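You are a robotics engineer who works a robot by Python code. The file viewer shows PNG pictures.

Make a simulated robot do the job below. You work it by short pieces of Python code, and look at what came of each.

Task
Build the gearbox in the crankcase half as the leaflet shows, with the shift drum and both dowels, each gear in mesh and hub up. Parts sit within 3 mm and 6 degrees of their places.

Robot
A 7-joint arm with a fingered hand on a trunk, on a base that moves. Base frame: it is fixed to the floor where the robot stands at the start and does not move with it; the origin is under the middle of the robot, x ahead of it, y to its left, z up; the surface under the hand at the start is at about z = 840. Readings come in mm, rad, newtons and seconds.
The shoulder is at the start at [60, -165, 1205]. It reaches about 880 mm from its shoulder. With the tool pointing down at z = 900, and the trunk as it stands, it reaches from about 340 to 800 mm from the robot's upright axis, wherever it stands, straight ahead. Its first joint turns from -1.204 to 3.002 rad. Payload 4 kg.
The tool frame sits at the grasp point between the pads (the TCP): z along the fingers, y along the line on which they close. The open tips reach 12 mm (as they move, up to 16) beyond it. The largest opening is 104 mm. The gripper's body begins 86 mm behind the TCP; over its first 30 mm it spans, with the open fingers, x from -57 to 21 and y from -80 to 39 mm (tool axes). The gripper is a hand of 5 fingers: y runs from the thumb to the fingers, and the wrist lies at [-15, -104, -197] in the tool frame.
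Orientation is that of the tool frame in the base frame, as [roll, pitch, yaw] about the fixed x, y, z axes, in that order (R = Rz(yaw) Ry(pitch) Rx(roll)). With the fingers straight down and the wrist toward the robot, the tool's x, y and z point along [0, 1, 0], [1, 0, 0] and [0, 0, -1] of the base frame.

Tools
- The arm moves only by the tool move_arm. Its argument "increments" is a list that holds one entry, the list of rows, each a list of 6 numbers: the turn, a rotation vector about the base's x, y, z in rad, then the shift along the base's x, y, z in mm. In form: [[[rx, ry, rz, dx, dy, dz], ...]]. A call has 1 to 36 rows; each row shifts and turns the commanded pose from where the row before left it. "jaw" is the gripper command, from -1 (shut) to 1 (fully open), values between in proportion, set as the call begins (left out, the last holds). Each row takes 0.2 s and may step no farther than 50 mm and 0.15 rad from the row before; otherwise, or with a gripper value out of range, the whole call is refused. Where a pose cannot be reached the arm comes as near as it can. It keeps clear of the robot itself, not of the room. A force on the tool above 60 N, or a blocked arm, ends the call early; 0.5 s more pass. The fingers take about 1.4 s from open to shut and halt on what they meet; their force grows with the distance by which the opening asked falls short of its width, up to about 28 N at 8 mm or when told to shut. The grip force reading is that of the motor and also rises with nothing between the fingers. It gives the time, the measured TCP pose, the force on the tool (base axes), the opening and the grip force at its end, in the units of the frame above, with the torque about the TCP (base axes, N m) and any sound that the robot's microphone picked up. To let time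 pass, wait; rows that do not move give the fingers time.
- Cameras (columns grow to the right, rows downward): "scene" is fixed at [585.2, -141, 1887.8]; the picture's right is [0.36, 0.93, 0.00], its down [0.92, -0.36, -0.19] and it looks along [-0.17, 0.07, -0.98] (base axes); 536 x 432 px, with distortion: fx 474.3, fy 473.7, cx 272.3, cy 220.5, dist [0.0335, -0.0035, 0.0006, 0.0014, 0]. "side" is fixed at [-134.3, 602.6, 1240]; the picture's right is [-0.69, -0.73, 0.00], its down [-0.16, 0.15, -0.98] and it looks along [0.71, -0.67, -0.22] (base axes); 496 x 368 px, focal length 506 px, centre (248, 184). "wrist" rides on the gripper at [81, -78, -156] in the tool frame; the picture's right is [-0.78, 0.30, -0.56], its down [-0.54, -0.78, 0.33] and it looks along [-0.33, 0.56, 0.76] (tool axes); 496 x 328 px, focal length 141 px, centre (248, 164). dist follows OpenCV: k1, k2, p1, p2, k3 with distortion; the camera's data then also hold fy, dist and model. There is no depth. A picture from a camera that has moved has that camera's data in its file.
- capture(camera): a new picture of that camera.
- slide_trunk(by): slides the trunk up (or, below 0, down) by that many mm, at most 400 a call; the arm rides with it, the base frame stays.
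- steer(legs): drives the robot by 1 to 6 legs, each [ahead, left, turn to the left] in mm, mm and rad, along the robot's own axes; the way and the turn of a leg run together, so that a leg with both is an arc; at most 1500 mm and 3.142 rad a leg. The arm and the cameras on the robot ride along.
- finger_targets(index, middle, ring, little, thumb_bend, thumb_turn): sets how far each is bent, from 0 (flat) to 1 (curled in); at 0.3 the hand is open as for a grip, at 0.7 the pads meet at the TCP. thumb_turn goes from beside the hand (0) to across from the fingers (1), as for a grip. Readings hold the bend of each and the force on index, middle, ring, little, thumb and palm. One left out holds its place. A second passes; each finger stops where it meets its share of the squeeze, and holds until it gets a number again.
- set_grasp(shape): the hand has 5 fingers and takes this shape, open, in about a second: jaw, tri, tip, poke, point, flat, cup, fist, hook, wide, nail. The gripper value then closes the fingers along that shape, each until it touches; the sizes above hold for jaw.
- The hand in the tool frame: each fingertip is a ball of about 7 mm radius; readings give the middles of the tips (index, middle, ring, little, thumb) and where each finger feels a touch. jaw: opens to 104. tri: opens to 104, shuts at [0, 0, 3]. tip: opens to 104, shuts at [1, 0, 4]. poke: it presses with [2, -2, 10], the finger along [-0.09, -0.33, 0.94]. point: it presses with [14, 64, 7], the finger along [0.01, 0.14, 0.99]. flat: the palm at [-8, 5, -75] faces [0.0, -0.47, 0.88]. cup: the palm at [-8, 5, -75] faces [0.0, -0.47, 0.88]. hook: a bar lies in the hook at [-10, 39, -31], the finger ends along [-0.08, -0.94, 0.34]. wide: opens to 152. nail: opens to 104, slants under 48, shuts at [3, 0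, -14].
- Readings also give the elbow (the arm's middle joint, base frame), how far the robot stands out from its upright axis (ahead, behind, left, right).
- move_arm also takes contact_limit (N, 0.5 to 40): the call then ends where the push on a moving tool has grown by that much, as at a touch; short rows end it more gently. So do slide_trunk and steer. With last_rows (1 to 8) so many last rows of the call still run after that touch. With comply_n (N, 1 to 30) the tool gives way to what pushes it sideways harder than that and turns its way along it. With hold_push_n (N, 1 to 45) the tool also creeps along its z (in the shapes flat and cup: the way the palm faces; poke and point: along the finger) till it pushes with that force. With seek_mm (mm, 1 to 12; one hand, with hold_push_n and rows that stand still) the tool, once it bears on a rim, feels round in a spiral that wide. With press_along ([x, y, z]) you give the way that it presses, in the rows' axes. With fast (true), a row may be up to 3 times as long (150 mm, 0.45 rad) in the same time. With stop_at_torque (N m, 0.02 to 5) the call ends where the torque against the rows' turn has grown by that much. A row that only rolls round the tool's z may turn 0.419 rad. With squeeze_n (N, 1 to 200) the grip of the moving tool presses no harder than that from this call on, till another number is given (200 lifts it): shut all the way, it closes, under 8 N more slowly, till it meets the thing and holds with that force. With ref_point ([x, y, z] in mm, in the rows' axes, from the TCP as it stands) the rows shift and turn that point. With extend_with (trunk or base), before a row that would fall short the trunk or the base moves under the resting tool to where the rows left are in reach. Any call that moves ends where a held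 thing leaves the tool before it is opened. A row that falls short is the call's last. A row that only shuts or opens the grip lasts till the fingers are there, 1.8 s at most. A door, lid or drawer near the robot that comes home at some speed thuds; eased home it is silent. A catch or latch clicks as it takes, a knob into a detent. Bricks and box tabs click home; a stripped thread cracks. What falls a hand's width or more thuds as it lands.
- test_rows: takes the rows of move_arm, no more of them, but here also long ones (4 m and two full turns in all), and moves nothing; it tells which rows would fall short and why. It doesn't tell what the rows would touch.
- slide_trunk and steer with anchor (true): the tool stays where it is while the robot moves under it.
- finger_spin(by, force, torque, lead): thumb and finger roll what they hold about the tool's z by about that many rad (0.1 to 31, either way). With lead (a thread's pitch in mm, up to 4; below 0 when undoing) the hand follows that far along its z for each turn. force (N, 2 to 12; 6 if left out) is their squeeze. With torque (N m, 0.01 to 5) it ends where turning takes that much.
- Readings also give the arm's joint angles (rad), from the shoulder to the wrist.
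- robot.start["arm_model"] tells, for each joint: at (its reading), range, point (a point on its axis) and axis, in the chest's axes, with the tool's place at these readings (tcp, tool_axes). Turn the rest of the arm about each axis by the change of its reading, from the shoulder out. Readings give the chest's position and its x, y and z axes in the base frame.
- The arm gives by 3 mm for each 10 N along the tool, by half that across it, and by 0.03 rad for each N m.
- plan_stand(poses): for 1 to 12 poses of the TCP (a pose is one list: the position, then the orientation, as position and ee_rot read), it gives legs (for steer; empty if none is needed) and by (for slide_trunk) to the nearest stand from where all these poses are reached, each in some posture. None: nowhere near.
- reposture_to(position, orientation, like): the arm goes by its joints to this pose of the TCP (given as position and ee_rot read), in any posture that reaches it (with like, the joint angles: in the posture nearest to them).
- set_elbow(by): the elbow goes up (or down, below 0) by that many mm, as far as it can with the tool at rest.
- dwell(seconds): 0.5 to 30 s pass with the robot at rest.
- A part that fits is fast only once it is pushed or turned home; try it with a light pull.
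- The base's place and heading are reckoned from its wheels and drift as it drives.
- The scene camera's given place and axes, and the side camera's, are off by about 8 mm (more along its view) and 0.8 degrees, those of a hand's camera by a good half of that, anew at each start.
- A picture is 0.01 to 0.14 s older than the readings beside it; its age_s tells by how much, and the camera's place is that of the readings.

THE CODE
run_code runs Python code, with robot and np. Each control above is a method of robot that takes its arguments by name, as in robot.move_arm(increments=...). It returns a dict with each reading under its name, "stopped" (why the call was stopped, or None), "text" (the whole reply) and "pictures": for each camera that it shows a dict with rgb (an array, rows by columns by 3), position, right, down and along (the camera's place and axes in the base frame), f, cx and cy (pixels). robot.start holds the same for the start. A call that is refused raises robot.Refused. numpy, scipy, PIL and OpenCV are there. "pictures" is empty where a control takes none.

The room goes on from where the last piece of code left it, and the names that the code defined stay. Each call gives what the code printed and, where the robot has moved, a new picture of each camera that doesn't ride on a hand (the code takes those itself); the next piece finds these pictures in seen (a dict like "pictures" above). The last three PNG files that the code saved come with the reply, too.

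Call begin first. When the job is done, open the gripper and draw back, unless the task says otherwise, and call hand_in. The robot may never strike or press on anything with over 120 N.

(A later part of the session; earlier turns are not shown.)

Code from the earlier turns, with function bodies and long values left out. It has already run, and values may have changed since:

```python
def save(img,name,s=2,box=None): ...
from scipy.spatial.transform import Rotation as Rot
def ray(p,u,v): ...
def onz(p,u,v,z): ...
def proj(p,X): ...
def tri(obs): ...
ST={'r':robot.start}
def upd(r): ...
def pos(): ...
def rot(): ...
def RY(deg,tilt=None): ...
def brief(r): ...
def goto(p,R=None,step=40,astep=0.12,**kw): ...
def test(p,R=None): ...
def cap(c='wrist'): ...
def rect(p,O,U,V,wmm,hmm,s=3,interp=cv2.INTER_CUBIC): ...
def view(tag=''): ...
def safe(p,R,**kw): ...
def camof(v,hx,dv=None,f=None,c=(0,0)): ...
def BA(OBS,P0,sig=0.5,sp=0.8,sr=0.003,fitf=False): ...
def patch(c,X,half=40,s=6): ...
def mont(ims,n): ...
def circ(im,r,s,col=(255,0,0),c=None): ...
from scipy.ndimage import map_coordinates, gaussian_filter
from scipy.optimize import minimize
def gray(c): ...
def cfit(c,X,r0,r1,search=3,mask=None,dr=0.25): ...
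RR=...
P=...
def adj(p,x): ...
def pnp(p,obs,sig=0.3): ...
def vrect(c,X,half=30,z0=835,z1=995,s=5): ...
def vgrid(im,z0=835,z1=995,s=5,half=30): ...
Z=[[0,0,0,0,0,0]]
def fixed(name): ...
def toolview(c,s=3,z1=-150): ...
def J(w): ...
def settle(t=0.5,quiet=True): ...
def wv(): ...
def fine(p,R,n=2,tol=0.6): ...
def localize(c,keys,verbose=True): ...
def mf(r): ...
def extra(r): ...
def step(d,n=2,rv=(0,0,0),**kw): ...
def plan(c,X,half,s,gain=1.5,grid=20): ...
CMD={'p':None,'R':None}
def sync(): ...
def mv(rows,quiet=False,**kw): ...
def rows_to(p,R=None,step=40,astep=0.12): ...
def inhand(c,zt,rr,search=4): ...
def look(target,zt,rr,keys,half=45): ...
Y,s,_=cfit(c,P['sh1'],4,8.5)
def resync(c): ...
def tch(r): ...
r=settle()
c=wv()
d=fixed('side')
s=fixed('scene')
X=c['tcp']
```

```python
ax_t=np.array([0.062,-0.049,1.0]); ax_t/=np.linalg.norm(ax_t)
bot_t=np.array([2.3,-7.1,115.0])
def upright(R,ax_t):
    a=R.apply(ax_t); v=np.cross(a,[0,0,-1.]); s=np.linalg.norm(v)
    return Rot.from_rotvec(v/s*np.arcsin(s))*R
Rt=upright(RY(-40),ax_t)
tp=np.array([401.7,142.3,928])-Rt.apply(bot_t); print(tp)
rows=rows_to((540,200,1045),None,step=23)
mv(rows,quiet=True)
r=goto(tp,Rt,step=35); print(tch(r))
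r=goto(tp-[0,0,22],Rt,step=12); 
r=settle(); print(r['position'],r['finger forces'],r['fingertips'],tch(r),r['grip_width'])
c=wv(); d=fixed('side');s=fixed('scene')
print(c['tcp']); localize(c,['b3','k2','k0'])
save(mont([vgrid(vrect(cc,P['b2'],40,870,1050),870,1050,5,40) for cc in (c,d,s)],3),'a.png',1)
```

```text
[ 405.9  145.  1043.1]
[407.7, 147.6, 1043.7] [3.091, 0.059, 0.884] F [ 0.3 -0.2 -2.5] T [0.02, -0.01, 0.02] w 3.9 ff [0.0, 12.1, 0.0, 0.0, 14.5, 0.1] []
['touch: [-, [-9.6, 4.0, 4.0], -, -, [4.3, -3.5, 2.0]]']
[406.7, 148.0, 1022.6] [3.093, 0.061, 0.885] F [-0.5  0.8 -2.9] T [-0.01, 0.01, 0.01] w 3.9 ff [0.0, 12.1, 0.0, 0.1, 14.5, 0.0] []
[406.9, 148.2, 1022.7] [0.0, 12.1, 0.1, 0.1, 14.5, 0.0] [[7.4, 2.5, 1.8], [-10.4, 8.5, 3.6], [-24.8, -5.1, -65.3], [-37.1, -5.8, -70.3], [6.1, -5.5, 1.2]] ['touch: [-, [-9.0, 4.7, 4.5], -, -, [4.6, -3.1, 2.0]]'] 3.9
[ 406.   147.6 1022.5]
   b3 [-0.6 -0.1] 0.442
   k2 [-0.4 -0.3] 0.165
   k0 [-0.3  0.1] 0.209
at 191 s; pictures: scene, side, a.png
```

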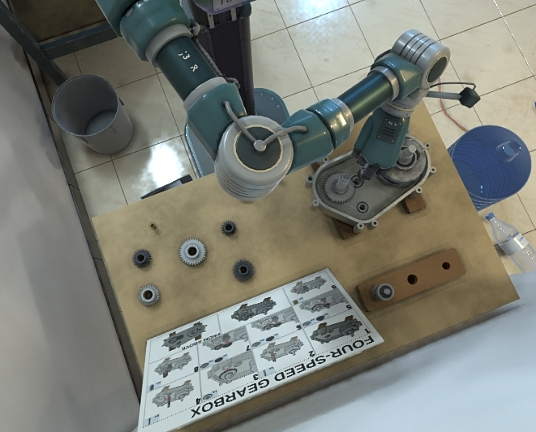

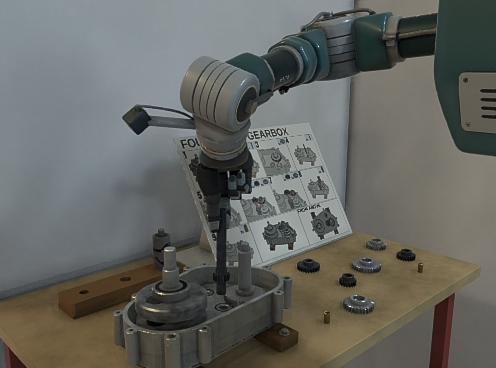

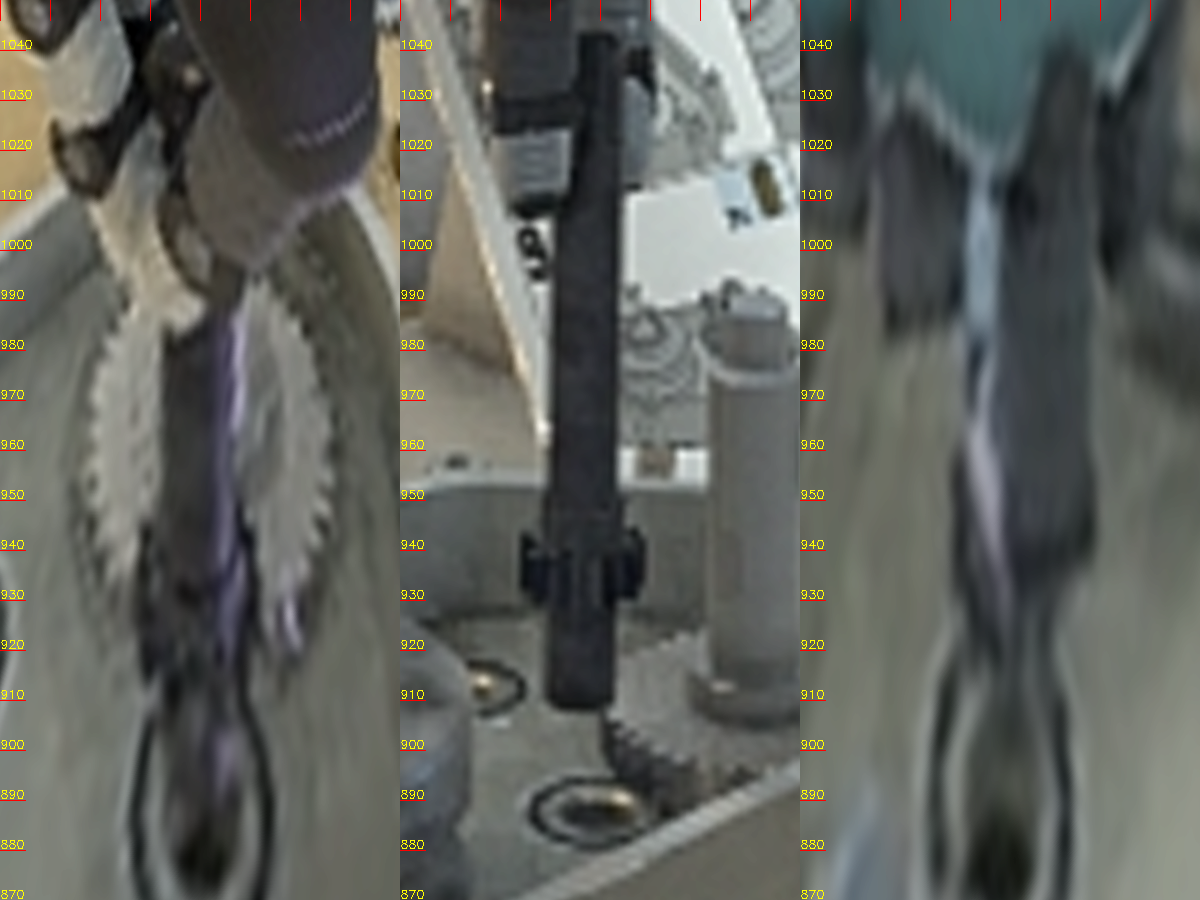

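```python
mv([[-0.011,0,0,0,-1.2,0],[-0.011,0,0,0,-1.2,0],[0,0,0,0,0,-4],[0,0,0,0,0,-4]]+Z)
r=settle(); print(r['position'],r['finger forces'],tch(r),r['grip_width'])
c=wv(); d=fixed('side');s=fixed('scene')
print(c['tcp']); localize(c,['b3','k2','k0'])
save(mont([vgrid(vrect(cc,P['b2'],40,870,1050),870,1050,5,40) for cc in (c,d)],2),'a.png',1.3)
```

```text
[406.7, 145.3, 1014.0] [3.08, 0.074, 0.882] F [-0.1 -0.3 -2.3] T [-0.01, -0.03, 0.0] w 3.9 ff [0.0, 12.0, 0.1, 0.0, 14.5, 0.0] []
[406.6, 145.4, 1014.1] [0.0, 12.0, 0.1, 0.0, 14.5, 0.0] ['touch: [-, [-8.7, 4.5, 4.3], -, -, [4.2, -2.8, 2.2]]'] 3.9
[ 406.7  144.8 1013.3]
   b3 [0.2 0.4] 0.383
   k2 [-0.   0.2] 0.169
   k0 [0.4 0.1] 0.257
at 192 s; pictures: scene, side, a.png
```

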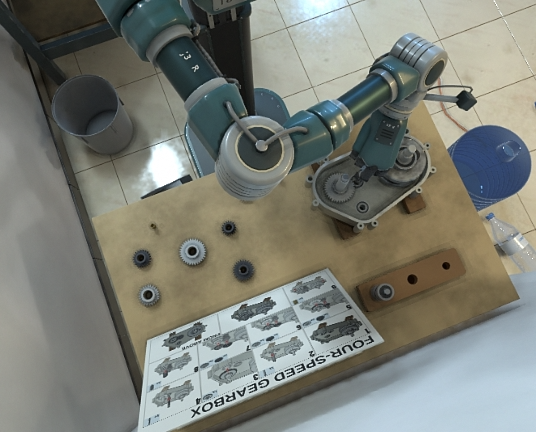

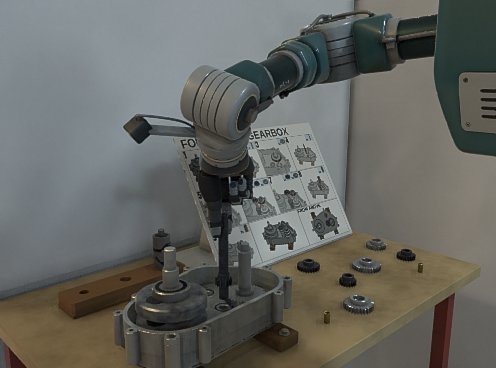

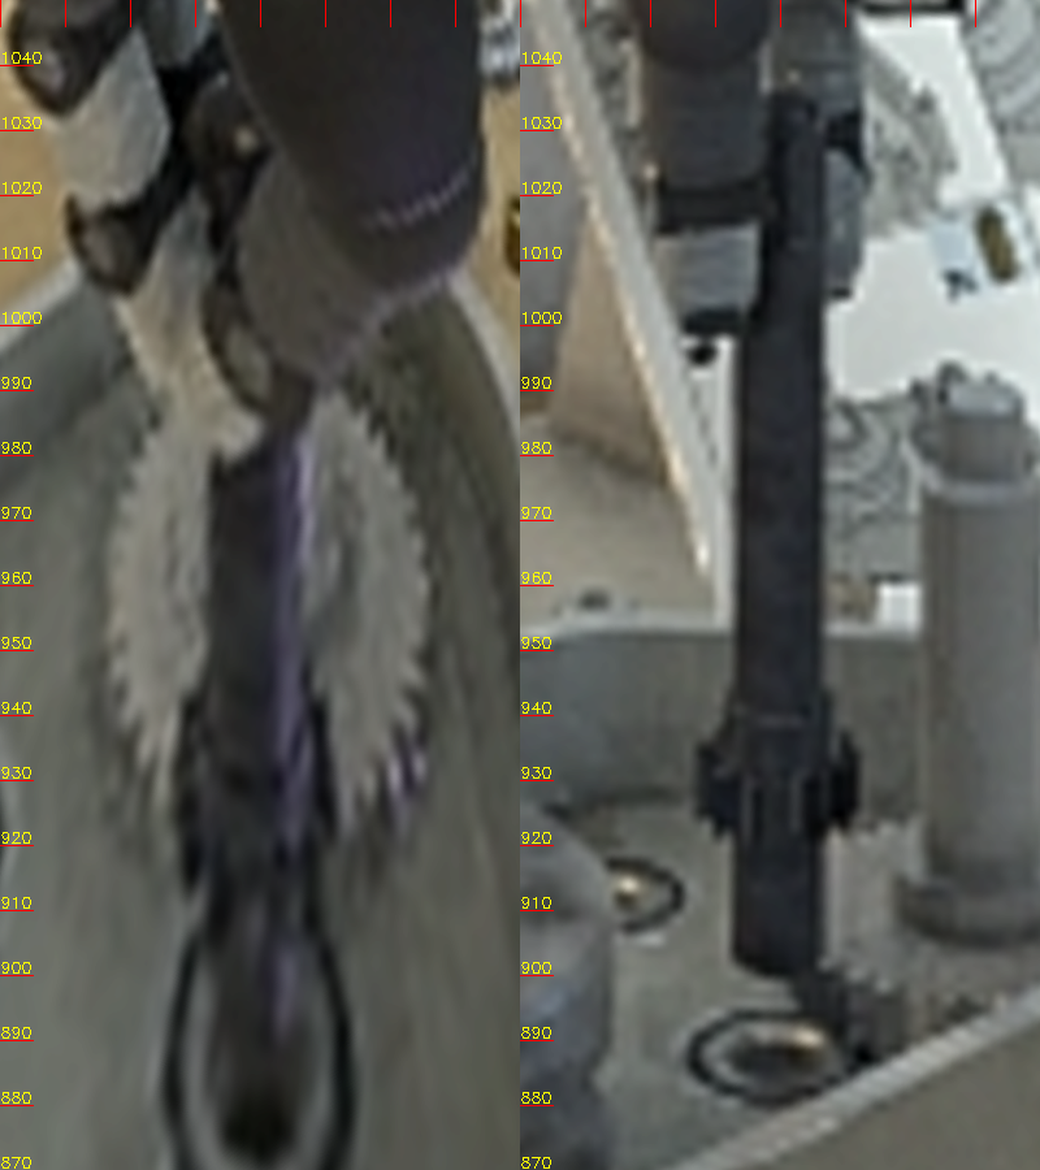

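```python
r=mv([[0,0,0,0,0,-2]]*20,contact_limit=4)
r=settle(); print(r['position'],mf(r),r['finger forces'],tch(r),r['grip_width'])
c=wv(); d=fixed('side');s=fixed('scene')
print(c['tcp']); localize(c,['b3','k2','k0'])
save(mont([vgrid(vrect(cc,P['b2'],40,870,1050),870,1050,5,40) for cc in (c,d)],2),'a.png',1.3)
```

```text
[406.5, 145.2, 977.1] [3.081, 0.073, 0.883] F [-0.3 -0.2 -1.8] T [0.0, 0.02, 0.01] w 3.9 ff [0.0, 12.4, 0.0, 0.0, 15.0, 0.1] ['stopped in row 20: the force on the tool changed by as much as was asked; the commanded pose now lies on the r']
[406.4, 145.2, 977.2] [-0.1 -0.  -0.5] [0.0, 12.4, 0.1, 0.1, 15.0, 0.0] ['touch: [-, [-8.7, 4.5, 4.3], -, -, [3.4, -2.6, 1.4]]'] 3.9
[406.  145.4 977.5]
   b3 [-0.3 -0.6] 0.488
   k2 [-0.3 -0.8] 0.171
   k0 [-0.5 -1.1] 0.217
at 198 s; pictures: scene, side, a.png
```

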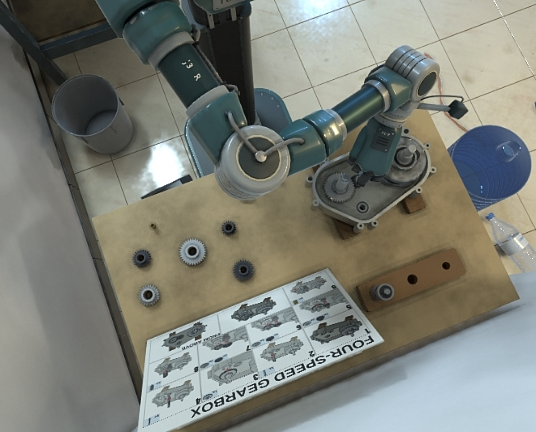

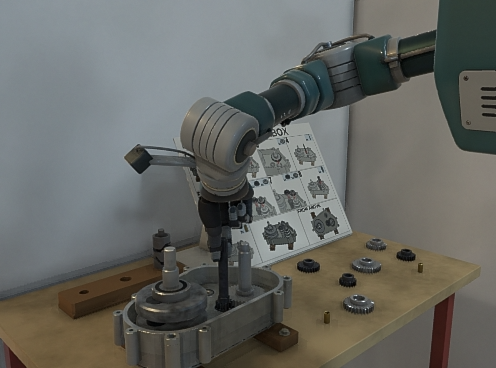

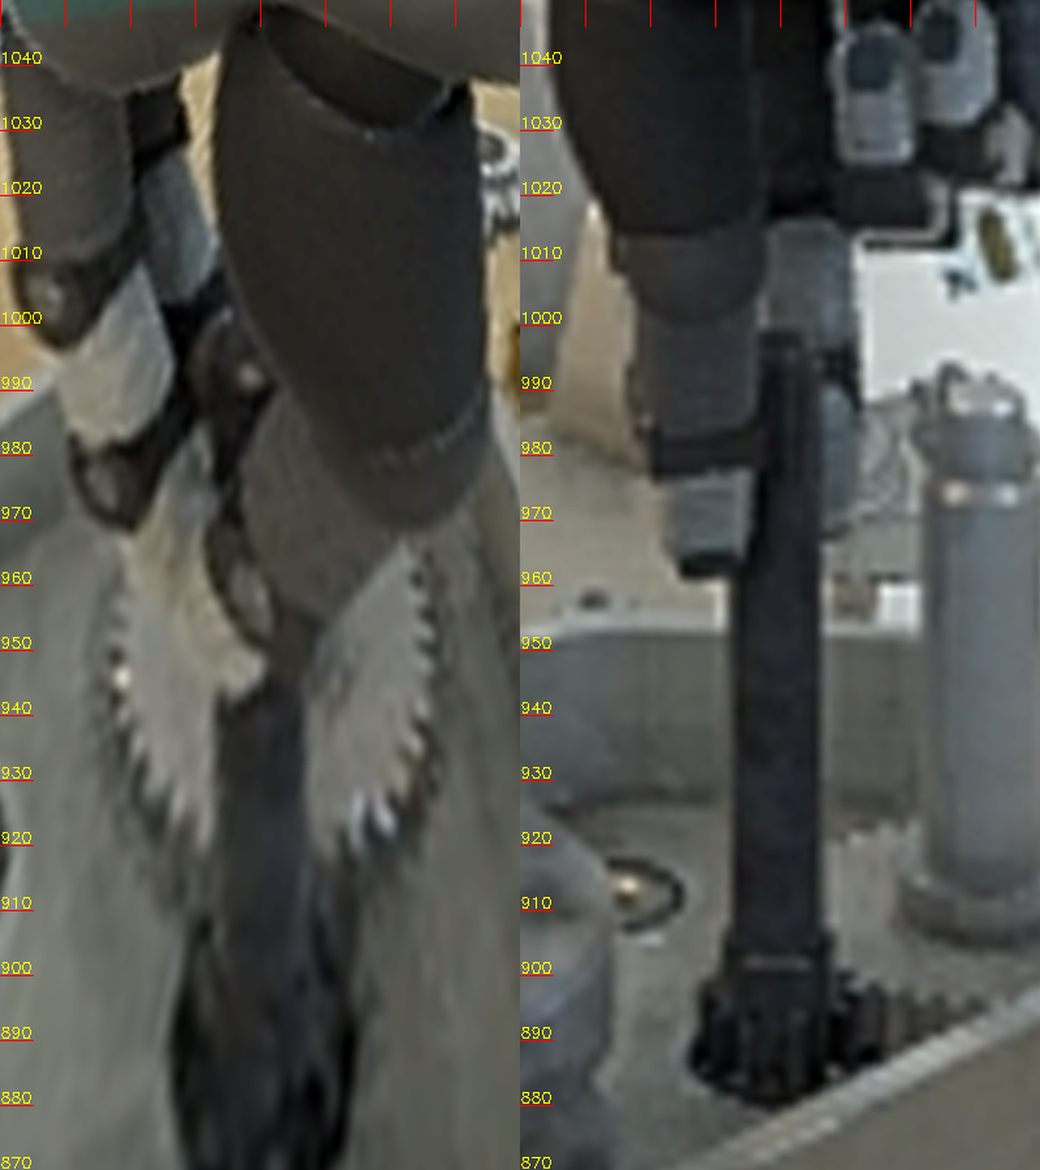

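```python
for i in range(4):
    r=step([0,0,-1])
    if mf(r)[2]>3: break
r=mv(Z*4,jaw=J(32))
r=mv([[0,0,0,0,0,8]]*5,contact_limit=4)
sync()
goto((405,135,1050),RY(-20))
settle()
c=wv(); off=localize(c,['b3','k0','k2'])
save(plan(c,[401.6,120,898],60,8),'w.png',1)
d=fixed('side'); save(vgrid(vrect(d,P['b2'],70,870,1010,6),870,1010,6,70),'a.png',1)
```

```text
[407.3, 145.6, 976.2] [-0.2 -0.2  0.3] 3.9 []
[407.1, 145.4, 975.9] [-0.1  0.1  3. ] 3.9 []
[407.3, 145.6, 976.5] [3.081, 0.074, 0.883] F [ 0.   0.3 -0.4] T [-0.01, 0.03, -0.02] w 32.0 ff [0.0, 0.1, 0.0, 0.0, 0.0, 0.0] []
[406.5, 145.1, 1012.6] [3.081, 0.075, 0.883] F [-1.  -0.3 -0.3] T [0.04, 0.02, -0.02] w 32.0 ff [0.1, 0.1, 0.0, 0.0, 0.1, 0.0] []
[404.8, 136.6, 1052.0] [-3.141, -0.003, 1.223] F [ 0.1 -0.5 -0.7] T [0.0, -0.01, -0.02] w 32.0 ff [0.1, 0.1, 0.1, 0.1, 0.0, 0.0] []
   b3 [0.4 0.9] 0.399
   k0 [0.1 0.5] 0.158
   k2 [0.1 0.9] 0.163
at 206 s; pictures: scene, side, w.png, a.png
```

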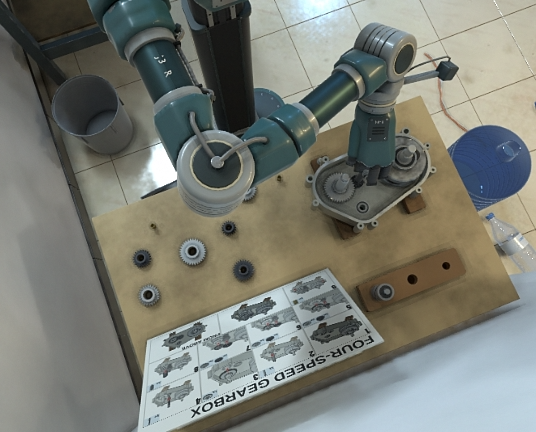

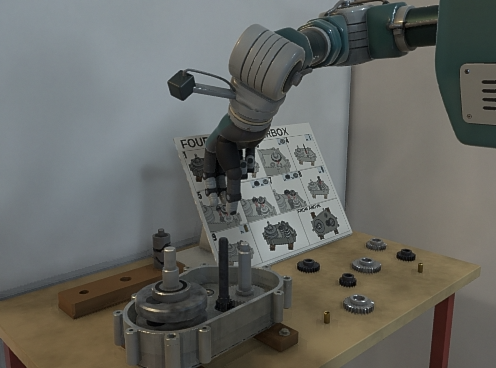

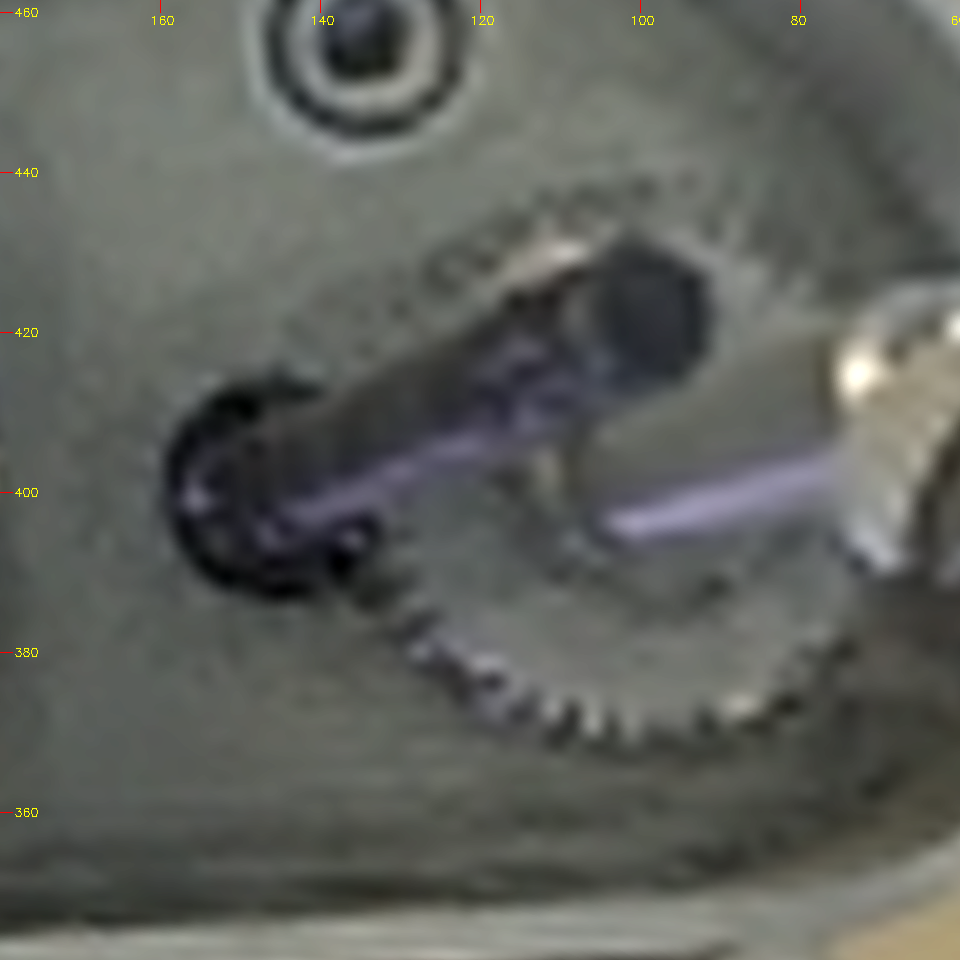

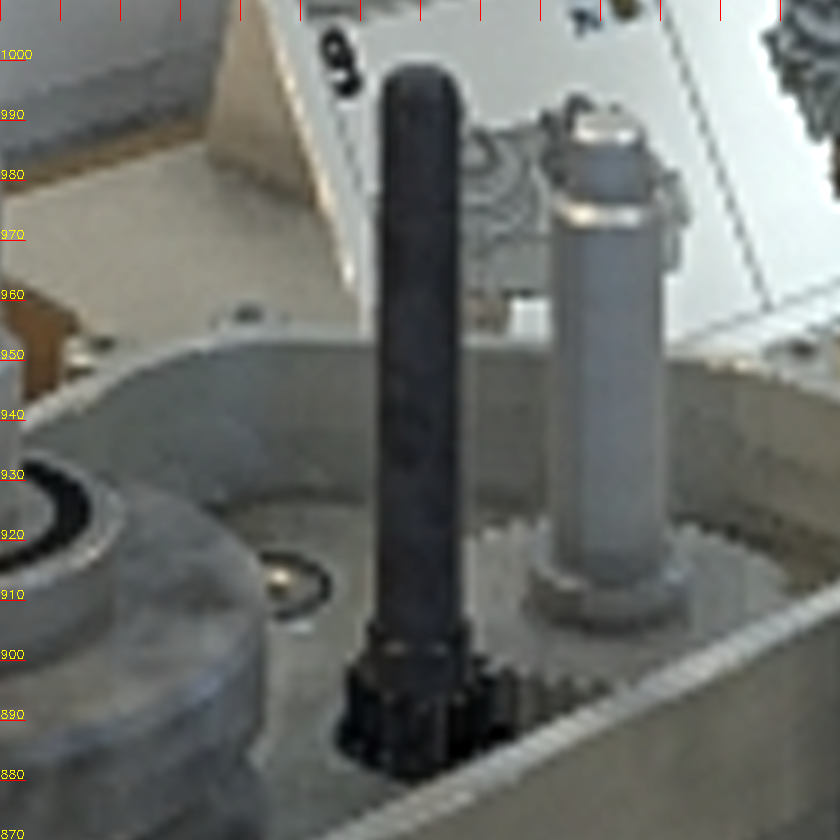

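```python
def tpath(pts):
    rows=[];p=CMD['p'].copy();R=CMD['R']
    for q,Rq in pts:
        rows.append(list(map(float,np.r_[(Rq*R.inv()).as_rotvec(),np.array(q)-p]))); p=np.array(q,float);R=Rq
    t=robot.test_rows(increments=[rows])['text']; print(t.split('fingertips')[0].strip())
for y in [-140,-155,-170,-180]:
    print(y); tpath([((402,142,1030),RY(-80)),((402,142,1030),RY(y)),((402,142,925),RY(y))])
print(45); tpath([((402,142,1030),RY(45)),((402,142,925),RY(45))])
print(ST['r']['joint angles'],ST['r']['elbow'])
```

```text
-140
every row is in reach
-155
every row is in reach
-170
every row is in reach
-180
every row is in reach
45
every row is in reach
[1.525, -0.007, -1.74, 1.941, -2.162, 1.862, -0.874] [399.5, -141.5, 1299.2]
at 206 s; pictures: scene, side
```

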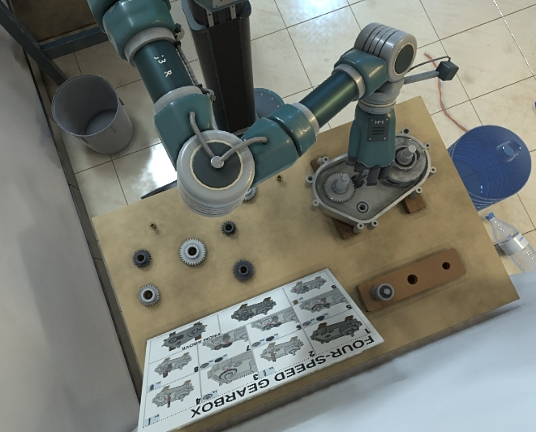

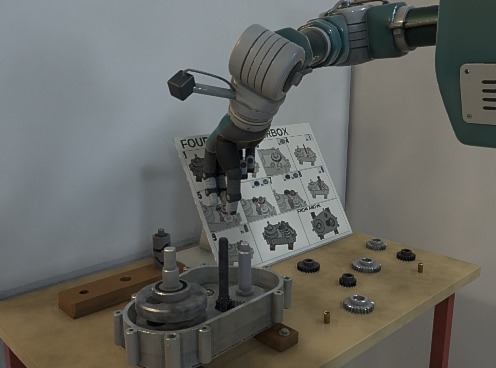

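```python
def nudge(d):
    return mv([[0,0,0,float(d[0]),float(d[1]),float(d[2]) if len(d)>2 else 0]]+Z,quiet=True)
def center_on(k,R,off_t=(-1.0,-0.3),tol=0.7,n=3,rr=None):
    for i in range(n):
        settle(); c=wv()
        Y,s,_=cfit(c,P[k],*(rr or RR[k]),search=3.75)
        want=Y-R.apply([off_t[0],off_t[1],0])
        e=(want-c['tcp'])[:2]; print(' see',k,Y,round(s,2),'tcp',c['tcp'],'e',e)
        if np.abs(e).max()<tol: break
        if i<n-1: nudge(e*0.8)
    return c,Y
def pick_gear(k,od,yaw,sq=12):
    R=RY(yaw)
    mv(Z,jaw=J(od+18),quiet=True)
    safe((P[k][0],P[k][1],900),R,quiet=True,step=30)
    goto((P[k][0],P[k][1],866),R,step=15,quiet=True)
    c,Y=center_on(k,R)
    save(plan(c,Y,45,8,1.8),'w.png',1)
def grab_gear(sq=12):
    r=mv([[0,0,0,0,0,-1.5]]*14,contact_limit=3)
    r=step([0,0,-0.8]); print(tch(r))
    r=mv(Z*6,jaw=-1,squeeze_n=sq); print(r['fingertips'],tch(r))
    r=mv([[0,0,0,0,0,4]]*5+Z*3); print(r['fingertips'],tch(r))
    c=wv()
    save(plan(c,c['tcp']+[0,0,3.5],45,8,1.8),'w.png',1)
    d=fixed('side'); save(vgrid(vrect(d,c['tcp'],60,830,910,8),830,910,8,60),'a.png',1)
    return c
goto((420,0,1050),RY(-40),quiet=True)
pick_gear('g3',32,-40)
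```

```text
see g3 [ 387.6 -158.2  852.8] 0.3 tcp [ 387.3 -156.   867.8] e [ 1.1 -1.6]
 see g3 [ 387.3 -158.9  852.8] 0.25 tcp [ 388.  -157.9  867.1] e [ 0.2 -0.4]
at 213 s; pictures: scene, side, w.png
```

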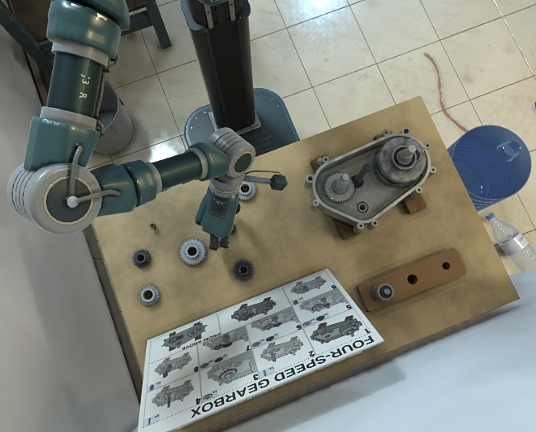

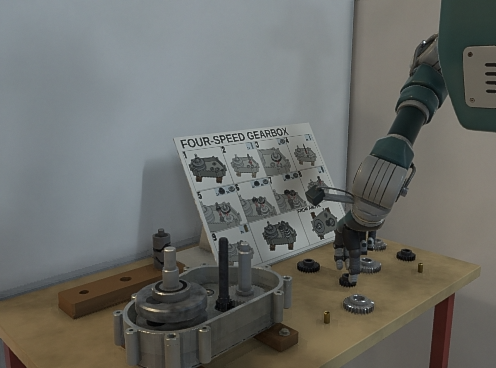

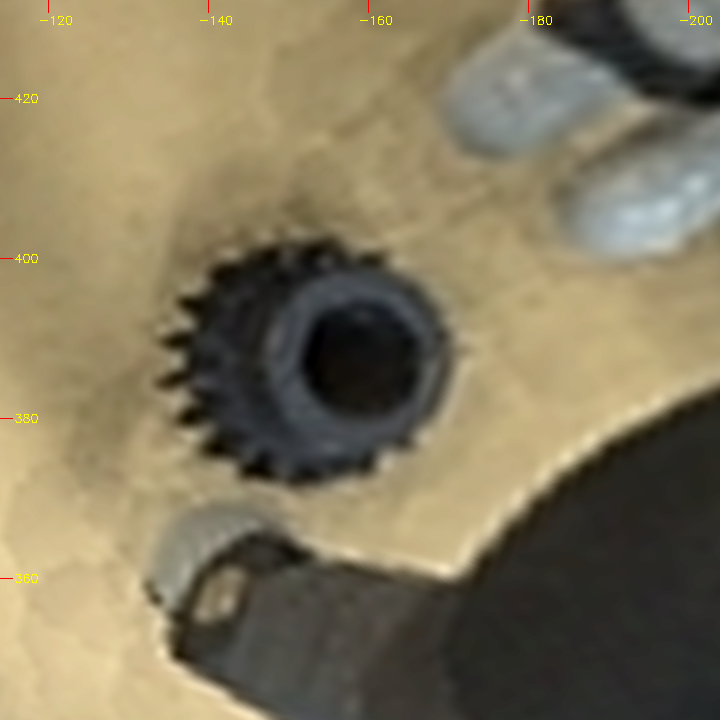

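```python
P['g3'][2]=855; P['g7'][2]=855
c,Y=center_on('g3',RY(-40))
c=grab_gear(12)
Y,s=inhand(c,3.5,(5.5,12)); print('in hand',c['R'].inv().apply(Y-c['tcp']),s)
```

```text
see g3 [ 387.4 -157.5  855. ] 0.21 tcp [ 387.9 -158.   867.1] e [0.3 1. ]
 see g3 [ 387.1 -156.6  855. ] 0.22 tcp [ 387.6 -156.2  867. ] e [0.4 0.1]
[388.4, -156.0, 852.9] [3.139, -0.001, 0.873] F [ 0.2 -0.5  1.7] T [-0.02, -0.03, -0.04] w 49.9 ff [0.6, 0.8, 0.0, 0.1, 0.6, 0.1] ['stopped in row 12: the force on the tool changed by as much as was asked; the commanded pose now lies on the r']
[388.5, -156.4, 853.1] [-0.   0.6  1.8] 50.2 []
['touch: [-, [-12.2, 30.6, 11.7], -, -, -]']
[388.3, -156.3, 853.2] [-3.141, -0.001, 0.873] F [ 0.1 -0.2  2.2] T [0.0, -0.03, -0.02] w 24.0 ff [5.4, 4.6, 0.0, 0.0, 9.7, 0.0] []
[[8.9, 17.5, 4.4], [-8.5, 19.1, 4.6], [-24.5, -6.9, -62.1], [-36.4, -7.2, -66.9], [0.0, -21.7, 3.5]] ['touch: [[8.5, 14.5, 5.5], [-9.1, 14.5, 4.4], -, -, [0.1, -17.7, 4.1]]']
[386.3, -157.0, 870.9] [3.141, -0.001, 0.873] F [ 0.3  0.  -0.4] T [-0.01, 0.01, 0.01] w 24.9 ff [3.6, 4.9, 0.1, 0.0, 8.1, 0.0] []
[[8.9, 17.5, 4.4], [-8.4, 18.3, 4.1], [-25.2, -4.1, -66.0], [-36.7, -6.2, -71.9], [0.0, -21.7, 3.5]] ['touch: [[6.7, 13.6, 5.0], [-7.9, 14.5, 4.7], -, -, [-0.6, -17.4, 2.5]]']
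in hand [-4.  -0.3 -3.5] 0.17011344528301572
at 223 s; pictures: scene, side, w.png, a.png
```

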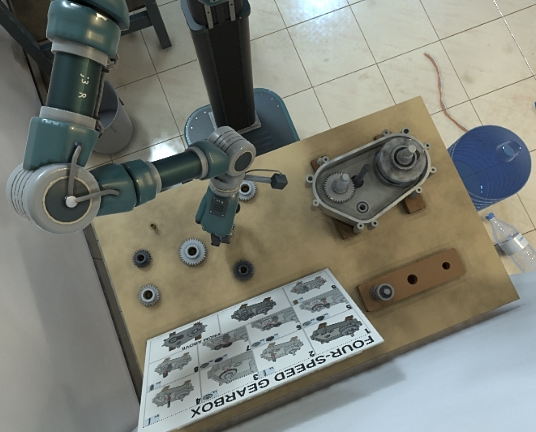

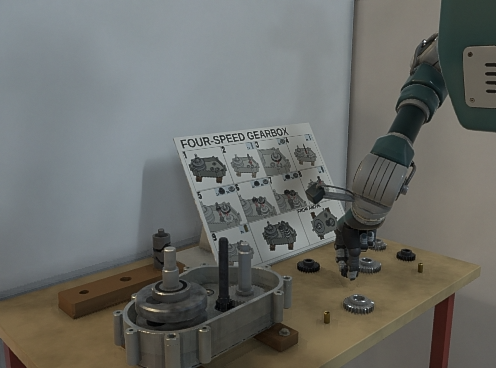

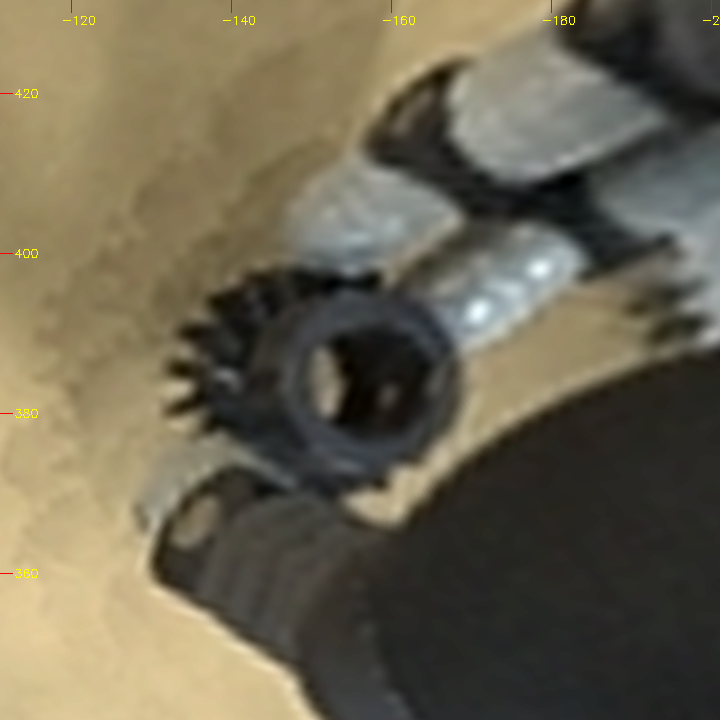

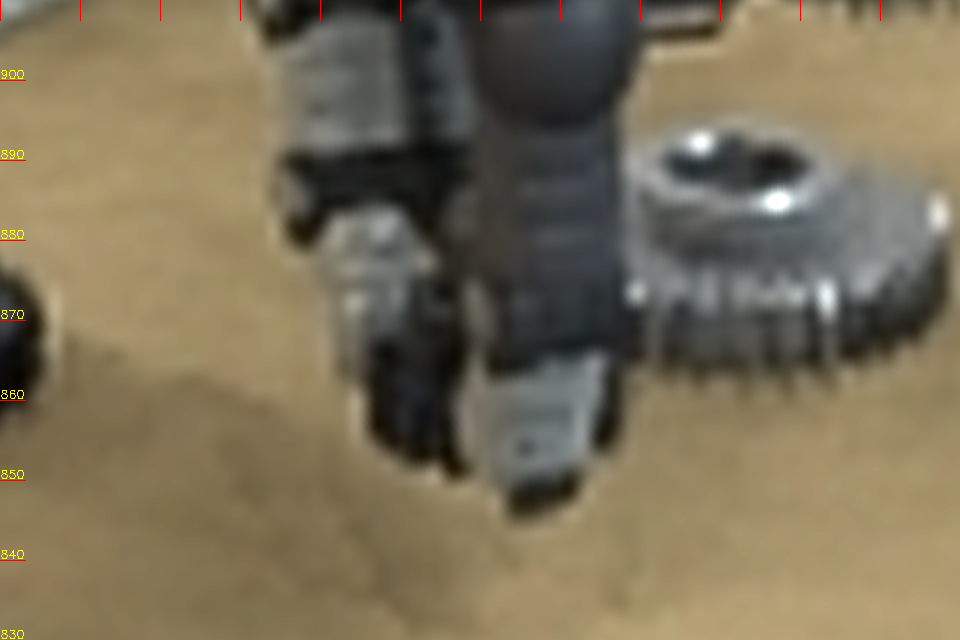

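```python
def cfit2(c,X,radii,search=4):
    "fit of known radii by unsigned, clipped radial gradients"
    g=gaussian_filter(gray(c),0.4); X=np.array(X,float)
    half=max(radii)+search+3; s=4
    a=np.arange(-half,half,1/s); A,B=np.meshgrid(a,a,indexing='ij')
    uv=proj(c,np.c_[X[0]+A.ravel(),X[1]+B.ravel(),np.full(A.size,X[2])])
    im=map_coordinates(g,[uv[:,1],uv[:,0]],order=3,mode='nearest').reshape(A.shape)
    th=np.linspace(0,2*np.pi,90,endpoint=False); rr=np.array(radii,float)[:,None]
    def val(d,r): return map_coordinates(im,[(d[0]+half+r*np.cos(th))*s,(d[1]+half+r*np.sin(th))*s],order=1)
    def sc(d): return -np.sqrt(np.abs(val(d,rr+0.6)-val(d,rr-0.6))).mean()
    best=min(((sc((i,j)),i,j) for i in np.arange(-search,search+.1,0.5) for j in np.arange(-search,search+.1,0.5)))
    o=minimize(sc,best[1:],method='Nelder-Mead',options=dict(xatol=0.02,fatol=1e-7,initial_simplex=np.array(best[1:])+np.array([[0,0],[.3,0],[0,.3]])))
    return X+np.r_[o.x,0],-o.fun
DARK=(7.5,11.2); LIGHT=(9.6,15)
Y,s=cfit2(c,c['tcp']+[0,0,3.2],DARK); print(c['R'].inv().apply(Y-c['tcp']),s)
def look(target,radii,keys,half=45,zt=3.2):
    c=wv(); off=localize(c,keys,False); o=np.median(off,axis=0) if len(off) else np.zeros(2)
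    Y,s=cfit2(c,c['tcp']+[0,0,zt],radii)
    e=Y[:2]-o-np.array(target)[:2]
    print('tcp',c['tcp'],'cmd',CMD['p'],'offs',np.round(off,1).tolist(),'\n in hand',c['R'].inv().apply(Y-c['tcp']),round(s,2),' ERR',e)
    im=plan(c,Y,half,8,1.9)
    for q in radii: circ(im,q,8)
    save(im,'w.png',1)
    d=fixed('side'); z=int(c['tcp'][2]/10)*10; save(vgrid(vrect(d,target,60,z-70,z+40,7),z-70,z+40,7,60),'a.png',1)
    return e,c
goto((400,-120,1035),RY(-50),step=30,quiet=True)
goto((402,60,1035),RY(-90),step=30,quiet=True)
r=goto((402,140,1035),RY(-130),step=30); print(r['elbow'],r['joint angles'])
settle()
e,c=look(P['b2'],DARK,['b3','k0','k2','k1','dh1'])
```

```text
[-3.  -1.  -3.2] 0.535761076275647
[401.6, 140.4, 1034.5] [3.136, 0.006, -0.695] F [-0.1 -0.1 -1.4] T [0.03, -0.01, 0.0] w 23.5 ff [3.1, 5.0, 0.0, 0.0, 8.0, 0.0] []
[388.1, -77.3, 1284.2] [1.55, -0.194, -1.74, 1.232, -1.183, 1.958, 0.59]
tcp [ 401.4  140.4 1034.5] cmd [ 402.  140. 1035.] offs [[-0.5, 0.8], [-0.6, 0.5], [-0.4, 0.6], [-0.6, 0.7], [-0.6, 0.9]] 
 in hand [-3.2 -1.3 -3.2] 0.56  ERR [-1.4  0.4]
at 229 s; pictures: scene, side, w.png, a.png
```

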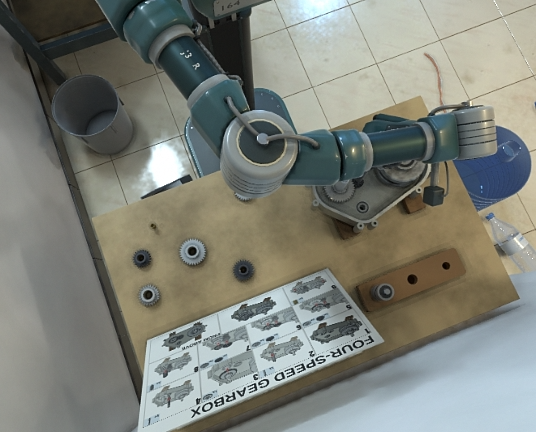

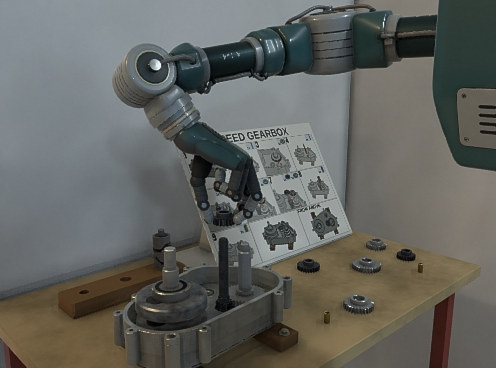

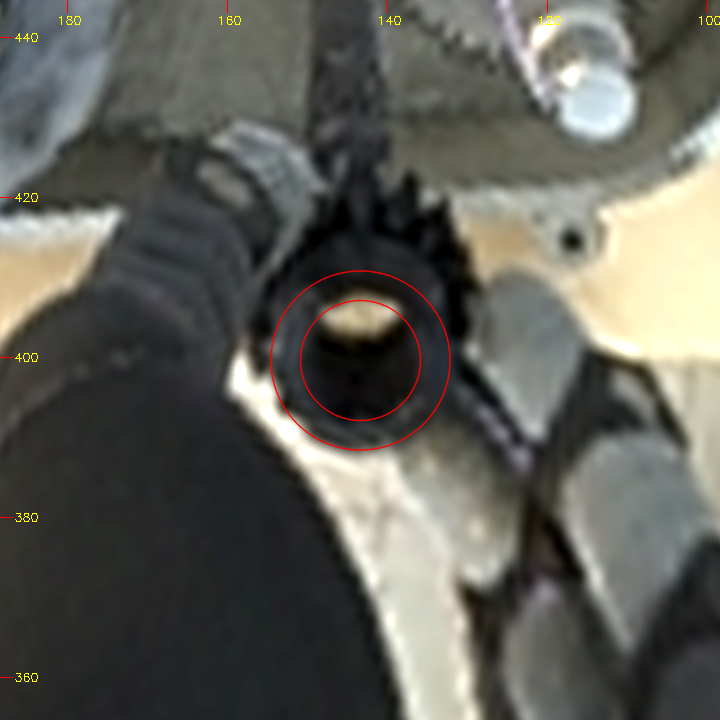

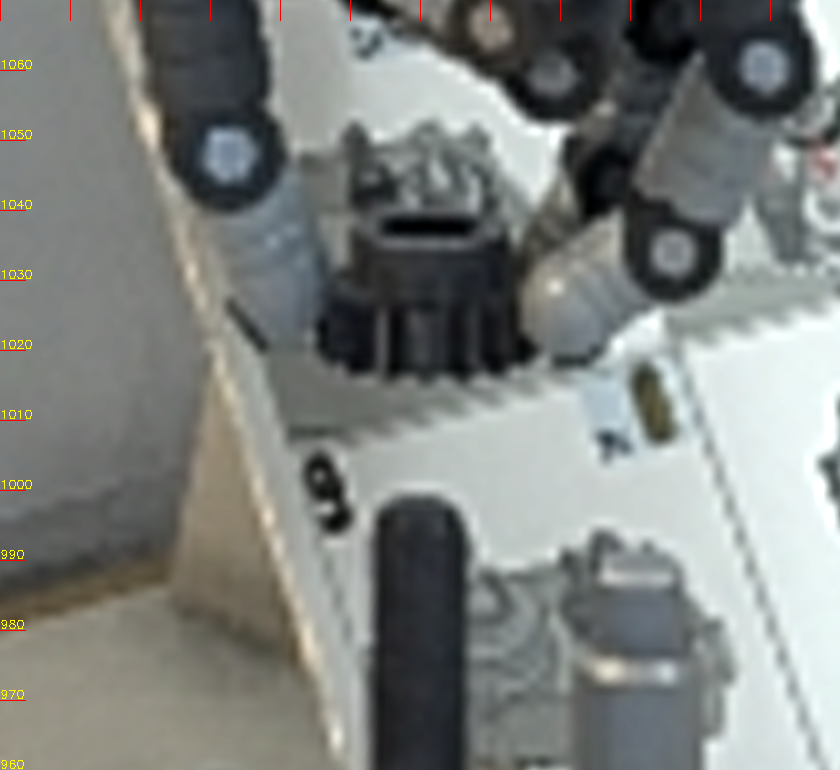

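```python
R=RY(-165)
tp=np.r_[P['b2'][:2],1035]-R.apply([-3.2,-1.3,0])
r=goto(tp,R,step=30); print(r['elbow'],r['joint angles'])
goto(tp-[0,0,17],R,step=9,quiet=True)
settle()
e,c=look(P['b2'],DARK,['b3','k0','k2','k1','dh1'])
```

```text
[402.0, 136.7, 1032.8] [3.136, 0.001, -1.306] F [-0.2  0.  -0.1] T [0.04, -0.03, 0.03] w 23.5 ff [3.1, 5.0, 0.0, 0.0, 7.9, 0.0] []
[397.1, -121.3, 1272.0] [1.51, -0.066, -1.684, 1.248, -1.03, 1.772, 1.075]
tcp [ 401.1  138.4 1017. ] cmd [ 401.3  138.8 1018. ] offs [[-0.1, 1.1], [-0.1, 1.0], [-0.1, 1.2], [-0.1, 1.0], [0.2, 0.8]] 
 in hand [-3.1 -1.  -3.2] 0.56  ERR [-0.4 -1.7]
at 232 s; pictures: scene, side, w.png, a.png
```

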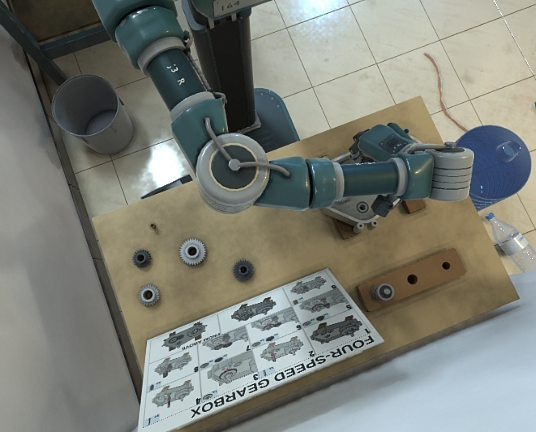

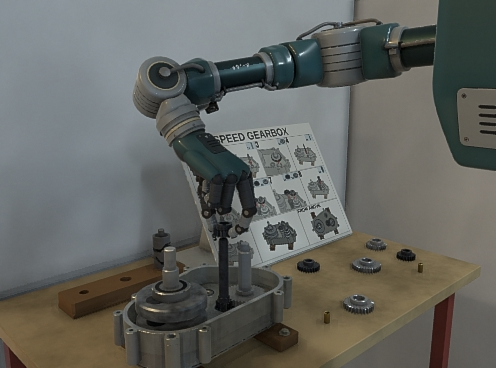

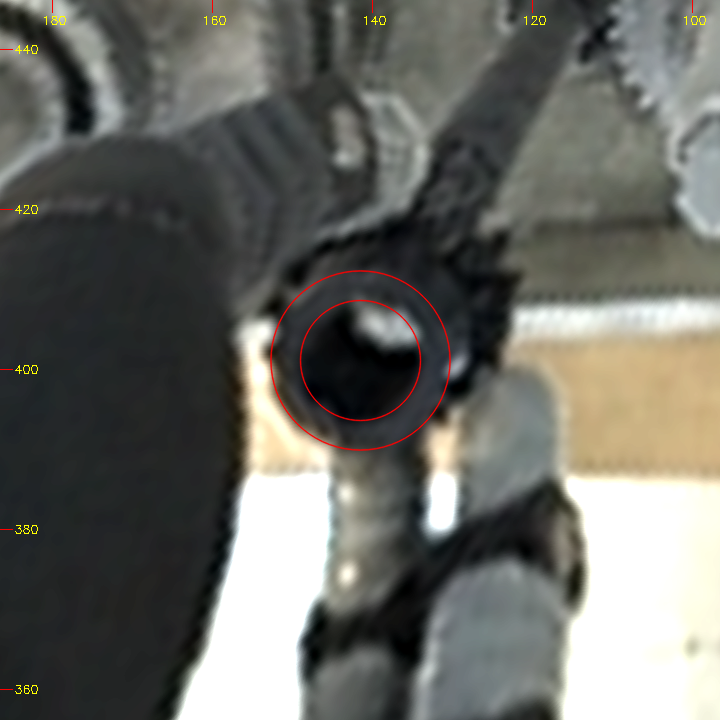

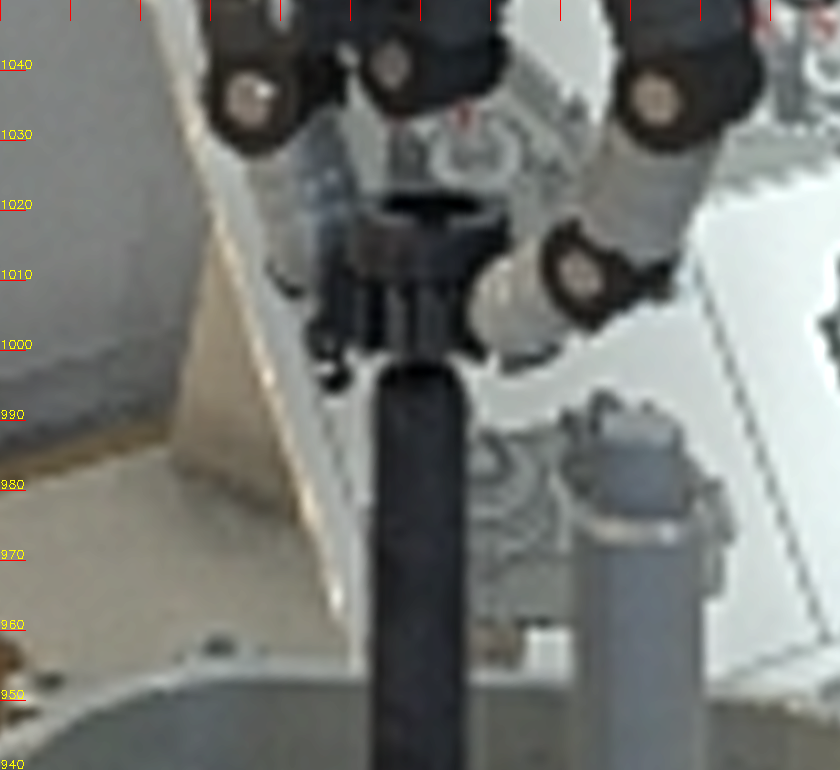

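```python
nudge(-e); settle()
e,c=look(P['b2'],DARK,['b3','k0','k2','k1','dh1'])
if np.abs(e).max()<1.0:
    r=mv([[0,0,0,0,0,-2]]*12,contact_limit=4)
    if not r['stopped']:
        r=mv([[0,0,0,0,0,-4]]*14,contact_limit=4)
    r=settle(quiet=False)
    e,c=look(P['b2'],DARK,['b3','k0','k2','k1','dh1'],60)
```

```text
tcp [ 401.4  138.8 1016.7] cmd [ 401.7  140.6 1018. ] offs [[-0.5, 0.5], [-0.7, 0.2], [-0.5, 0.5], [-0.4, 0.4], [-0.1, 0.1]] 
 in hand [-3.1 -1.  -3.2] 0.56  ERR [ 0.4 -0.6]
[402.0, 140.1, 992.2] [3.136, 0.001, -1.302] F [ 0.3 -0.2 -0.5] T [0.0, -0.01, -0.01] w 23.5 ff [3.1, 5.2, 0.0, 0.0, 8.0, 0.0] []
[402.0, 137.4, 936.4] [3.136, 0.001, -1.302] F [-0.4  0.2 -0.2] T [-0.03, 0.0, 0.01] w 24.9 ff [3.7, 5.0, 0.0, 0.1, 8.6, 0.1] []
time=239.7 position=[402.0, 137.7, 936.4] ee_rot=[3.136, 0.001, -1.302] ft_force=[-0.6, 0.3, -0.9] ft_torque=[0.0, 0.01, 0.01] grip_width=25.0 gripper_force=8.6 finger forces=[4.0, 4.9, 0.0, 0.0, 8.7, 0.0] 
   > mean force: [-0.59, -0.03, -0.23]
   > touch: [[5.9, 12.4, 3.3], [-8.2, 13.8, 3.9], -, -, [-0.2, -17.0, 3.3]]
tcp [401.1 138.1 936.1] cmd [401.7 140.6 938. ] offs [[-0.5, -0.1], [-0.3, -0.1], [-0.7, 0.1], [-0.6, 0.1], [-0.6, -0.3]] 
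 in hand [ 4.  -1.6 -3.2] 0.38  ERR [ 2.5 -7.4]
at 240 s; pictures: scene, side, w.png, a.png
```

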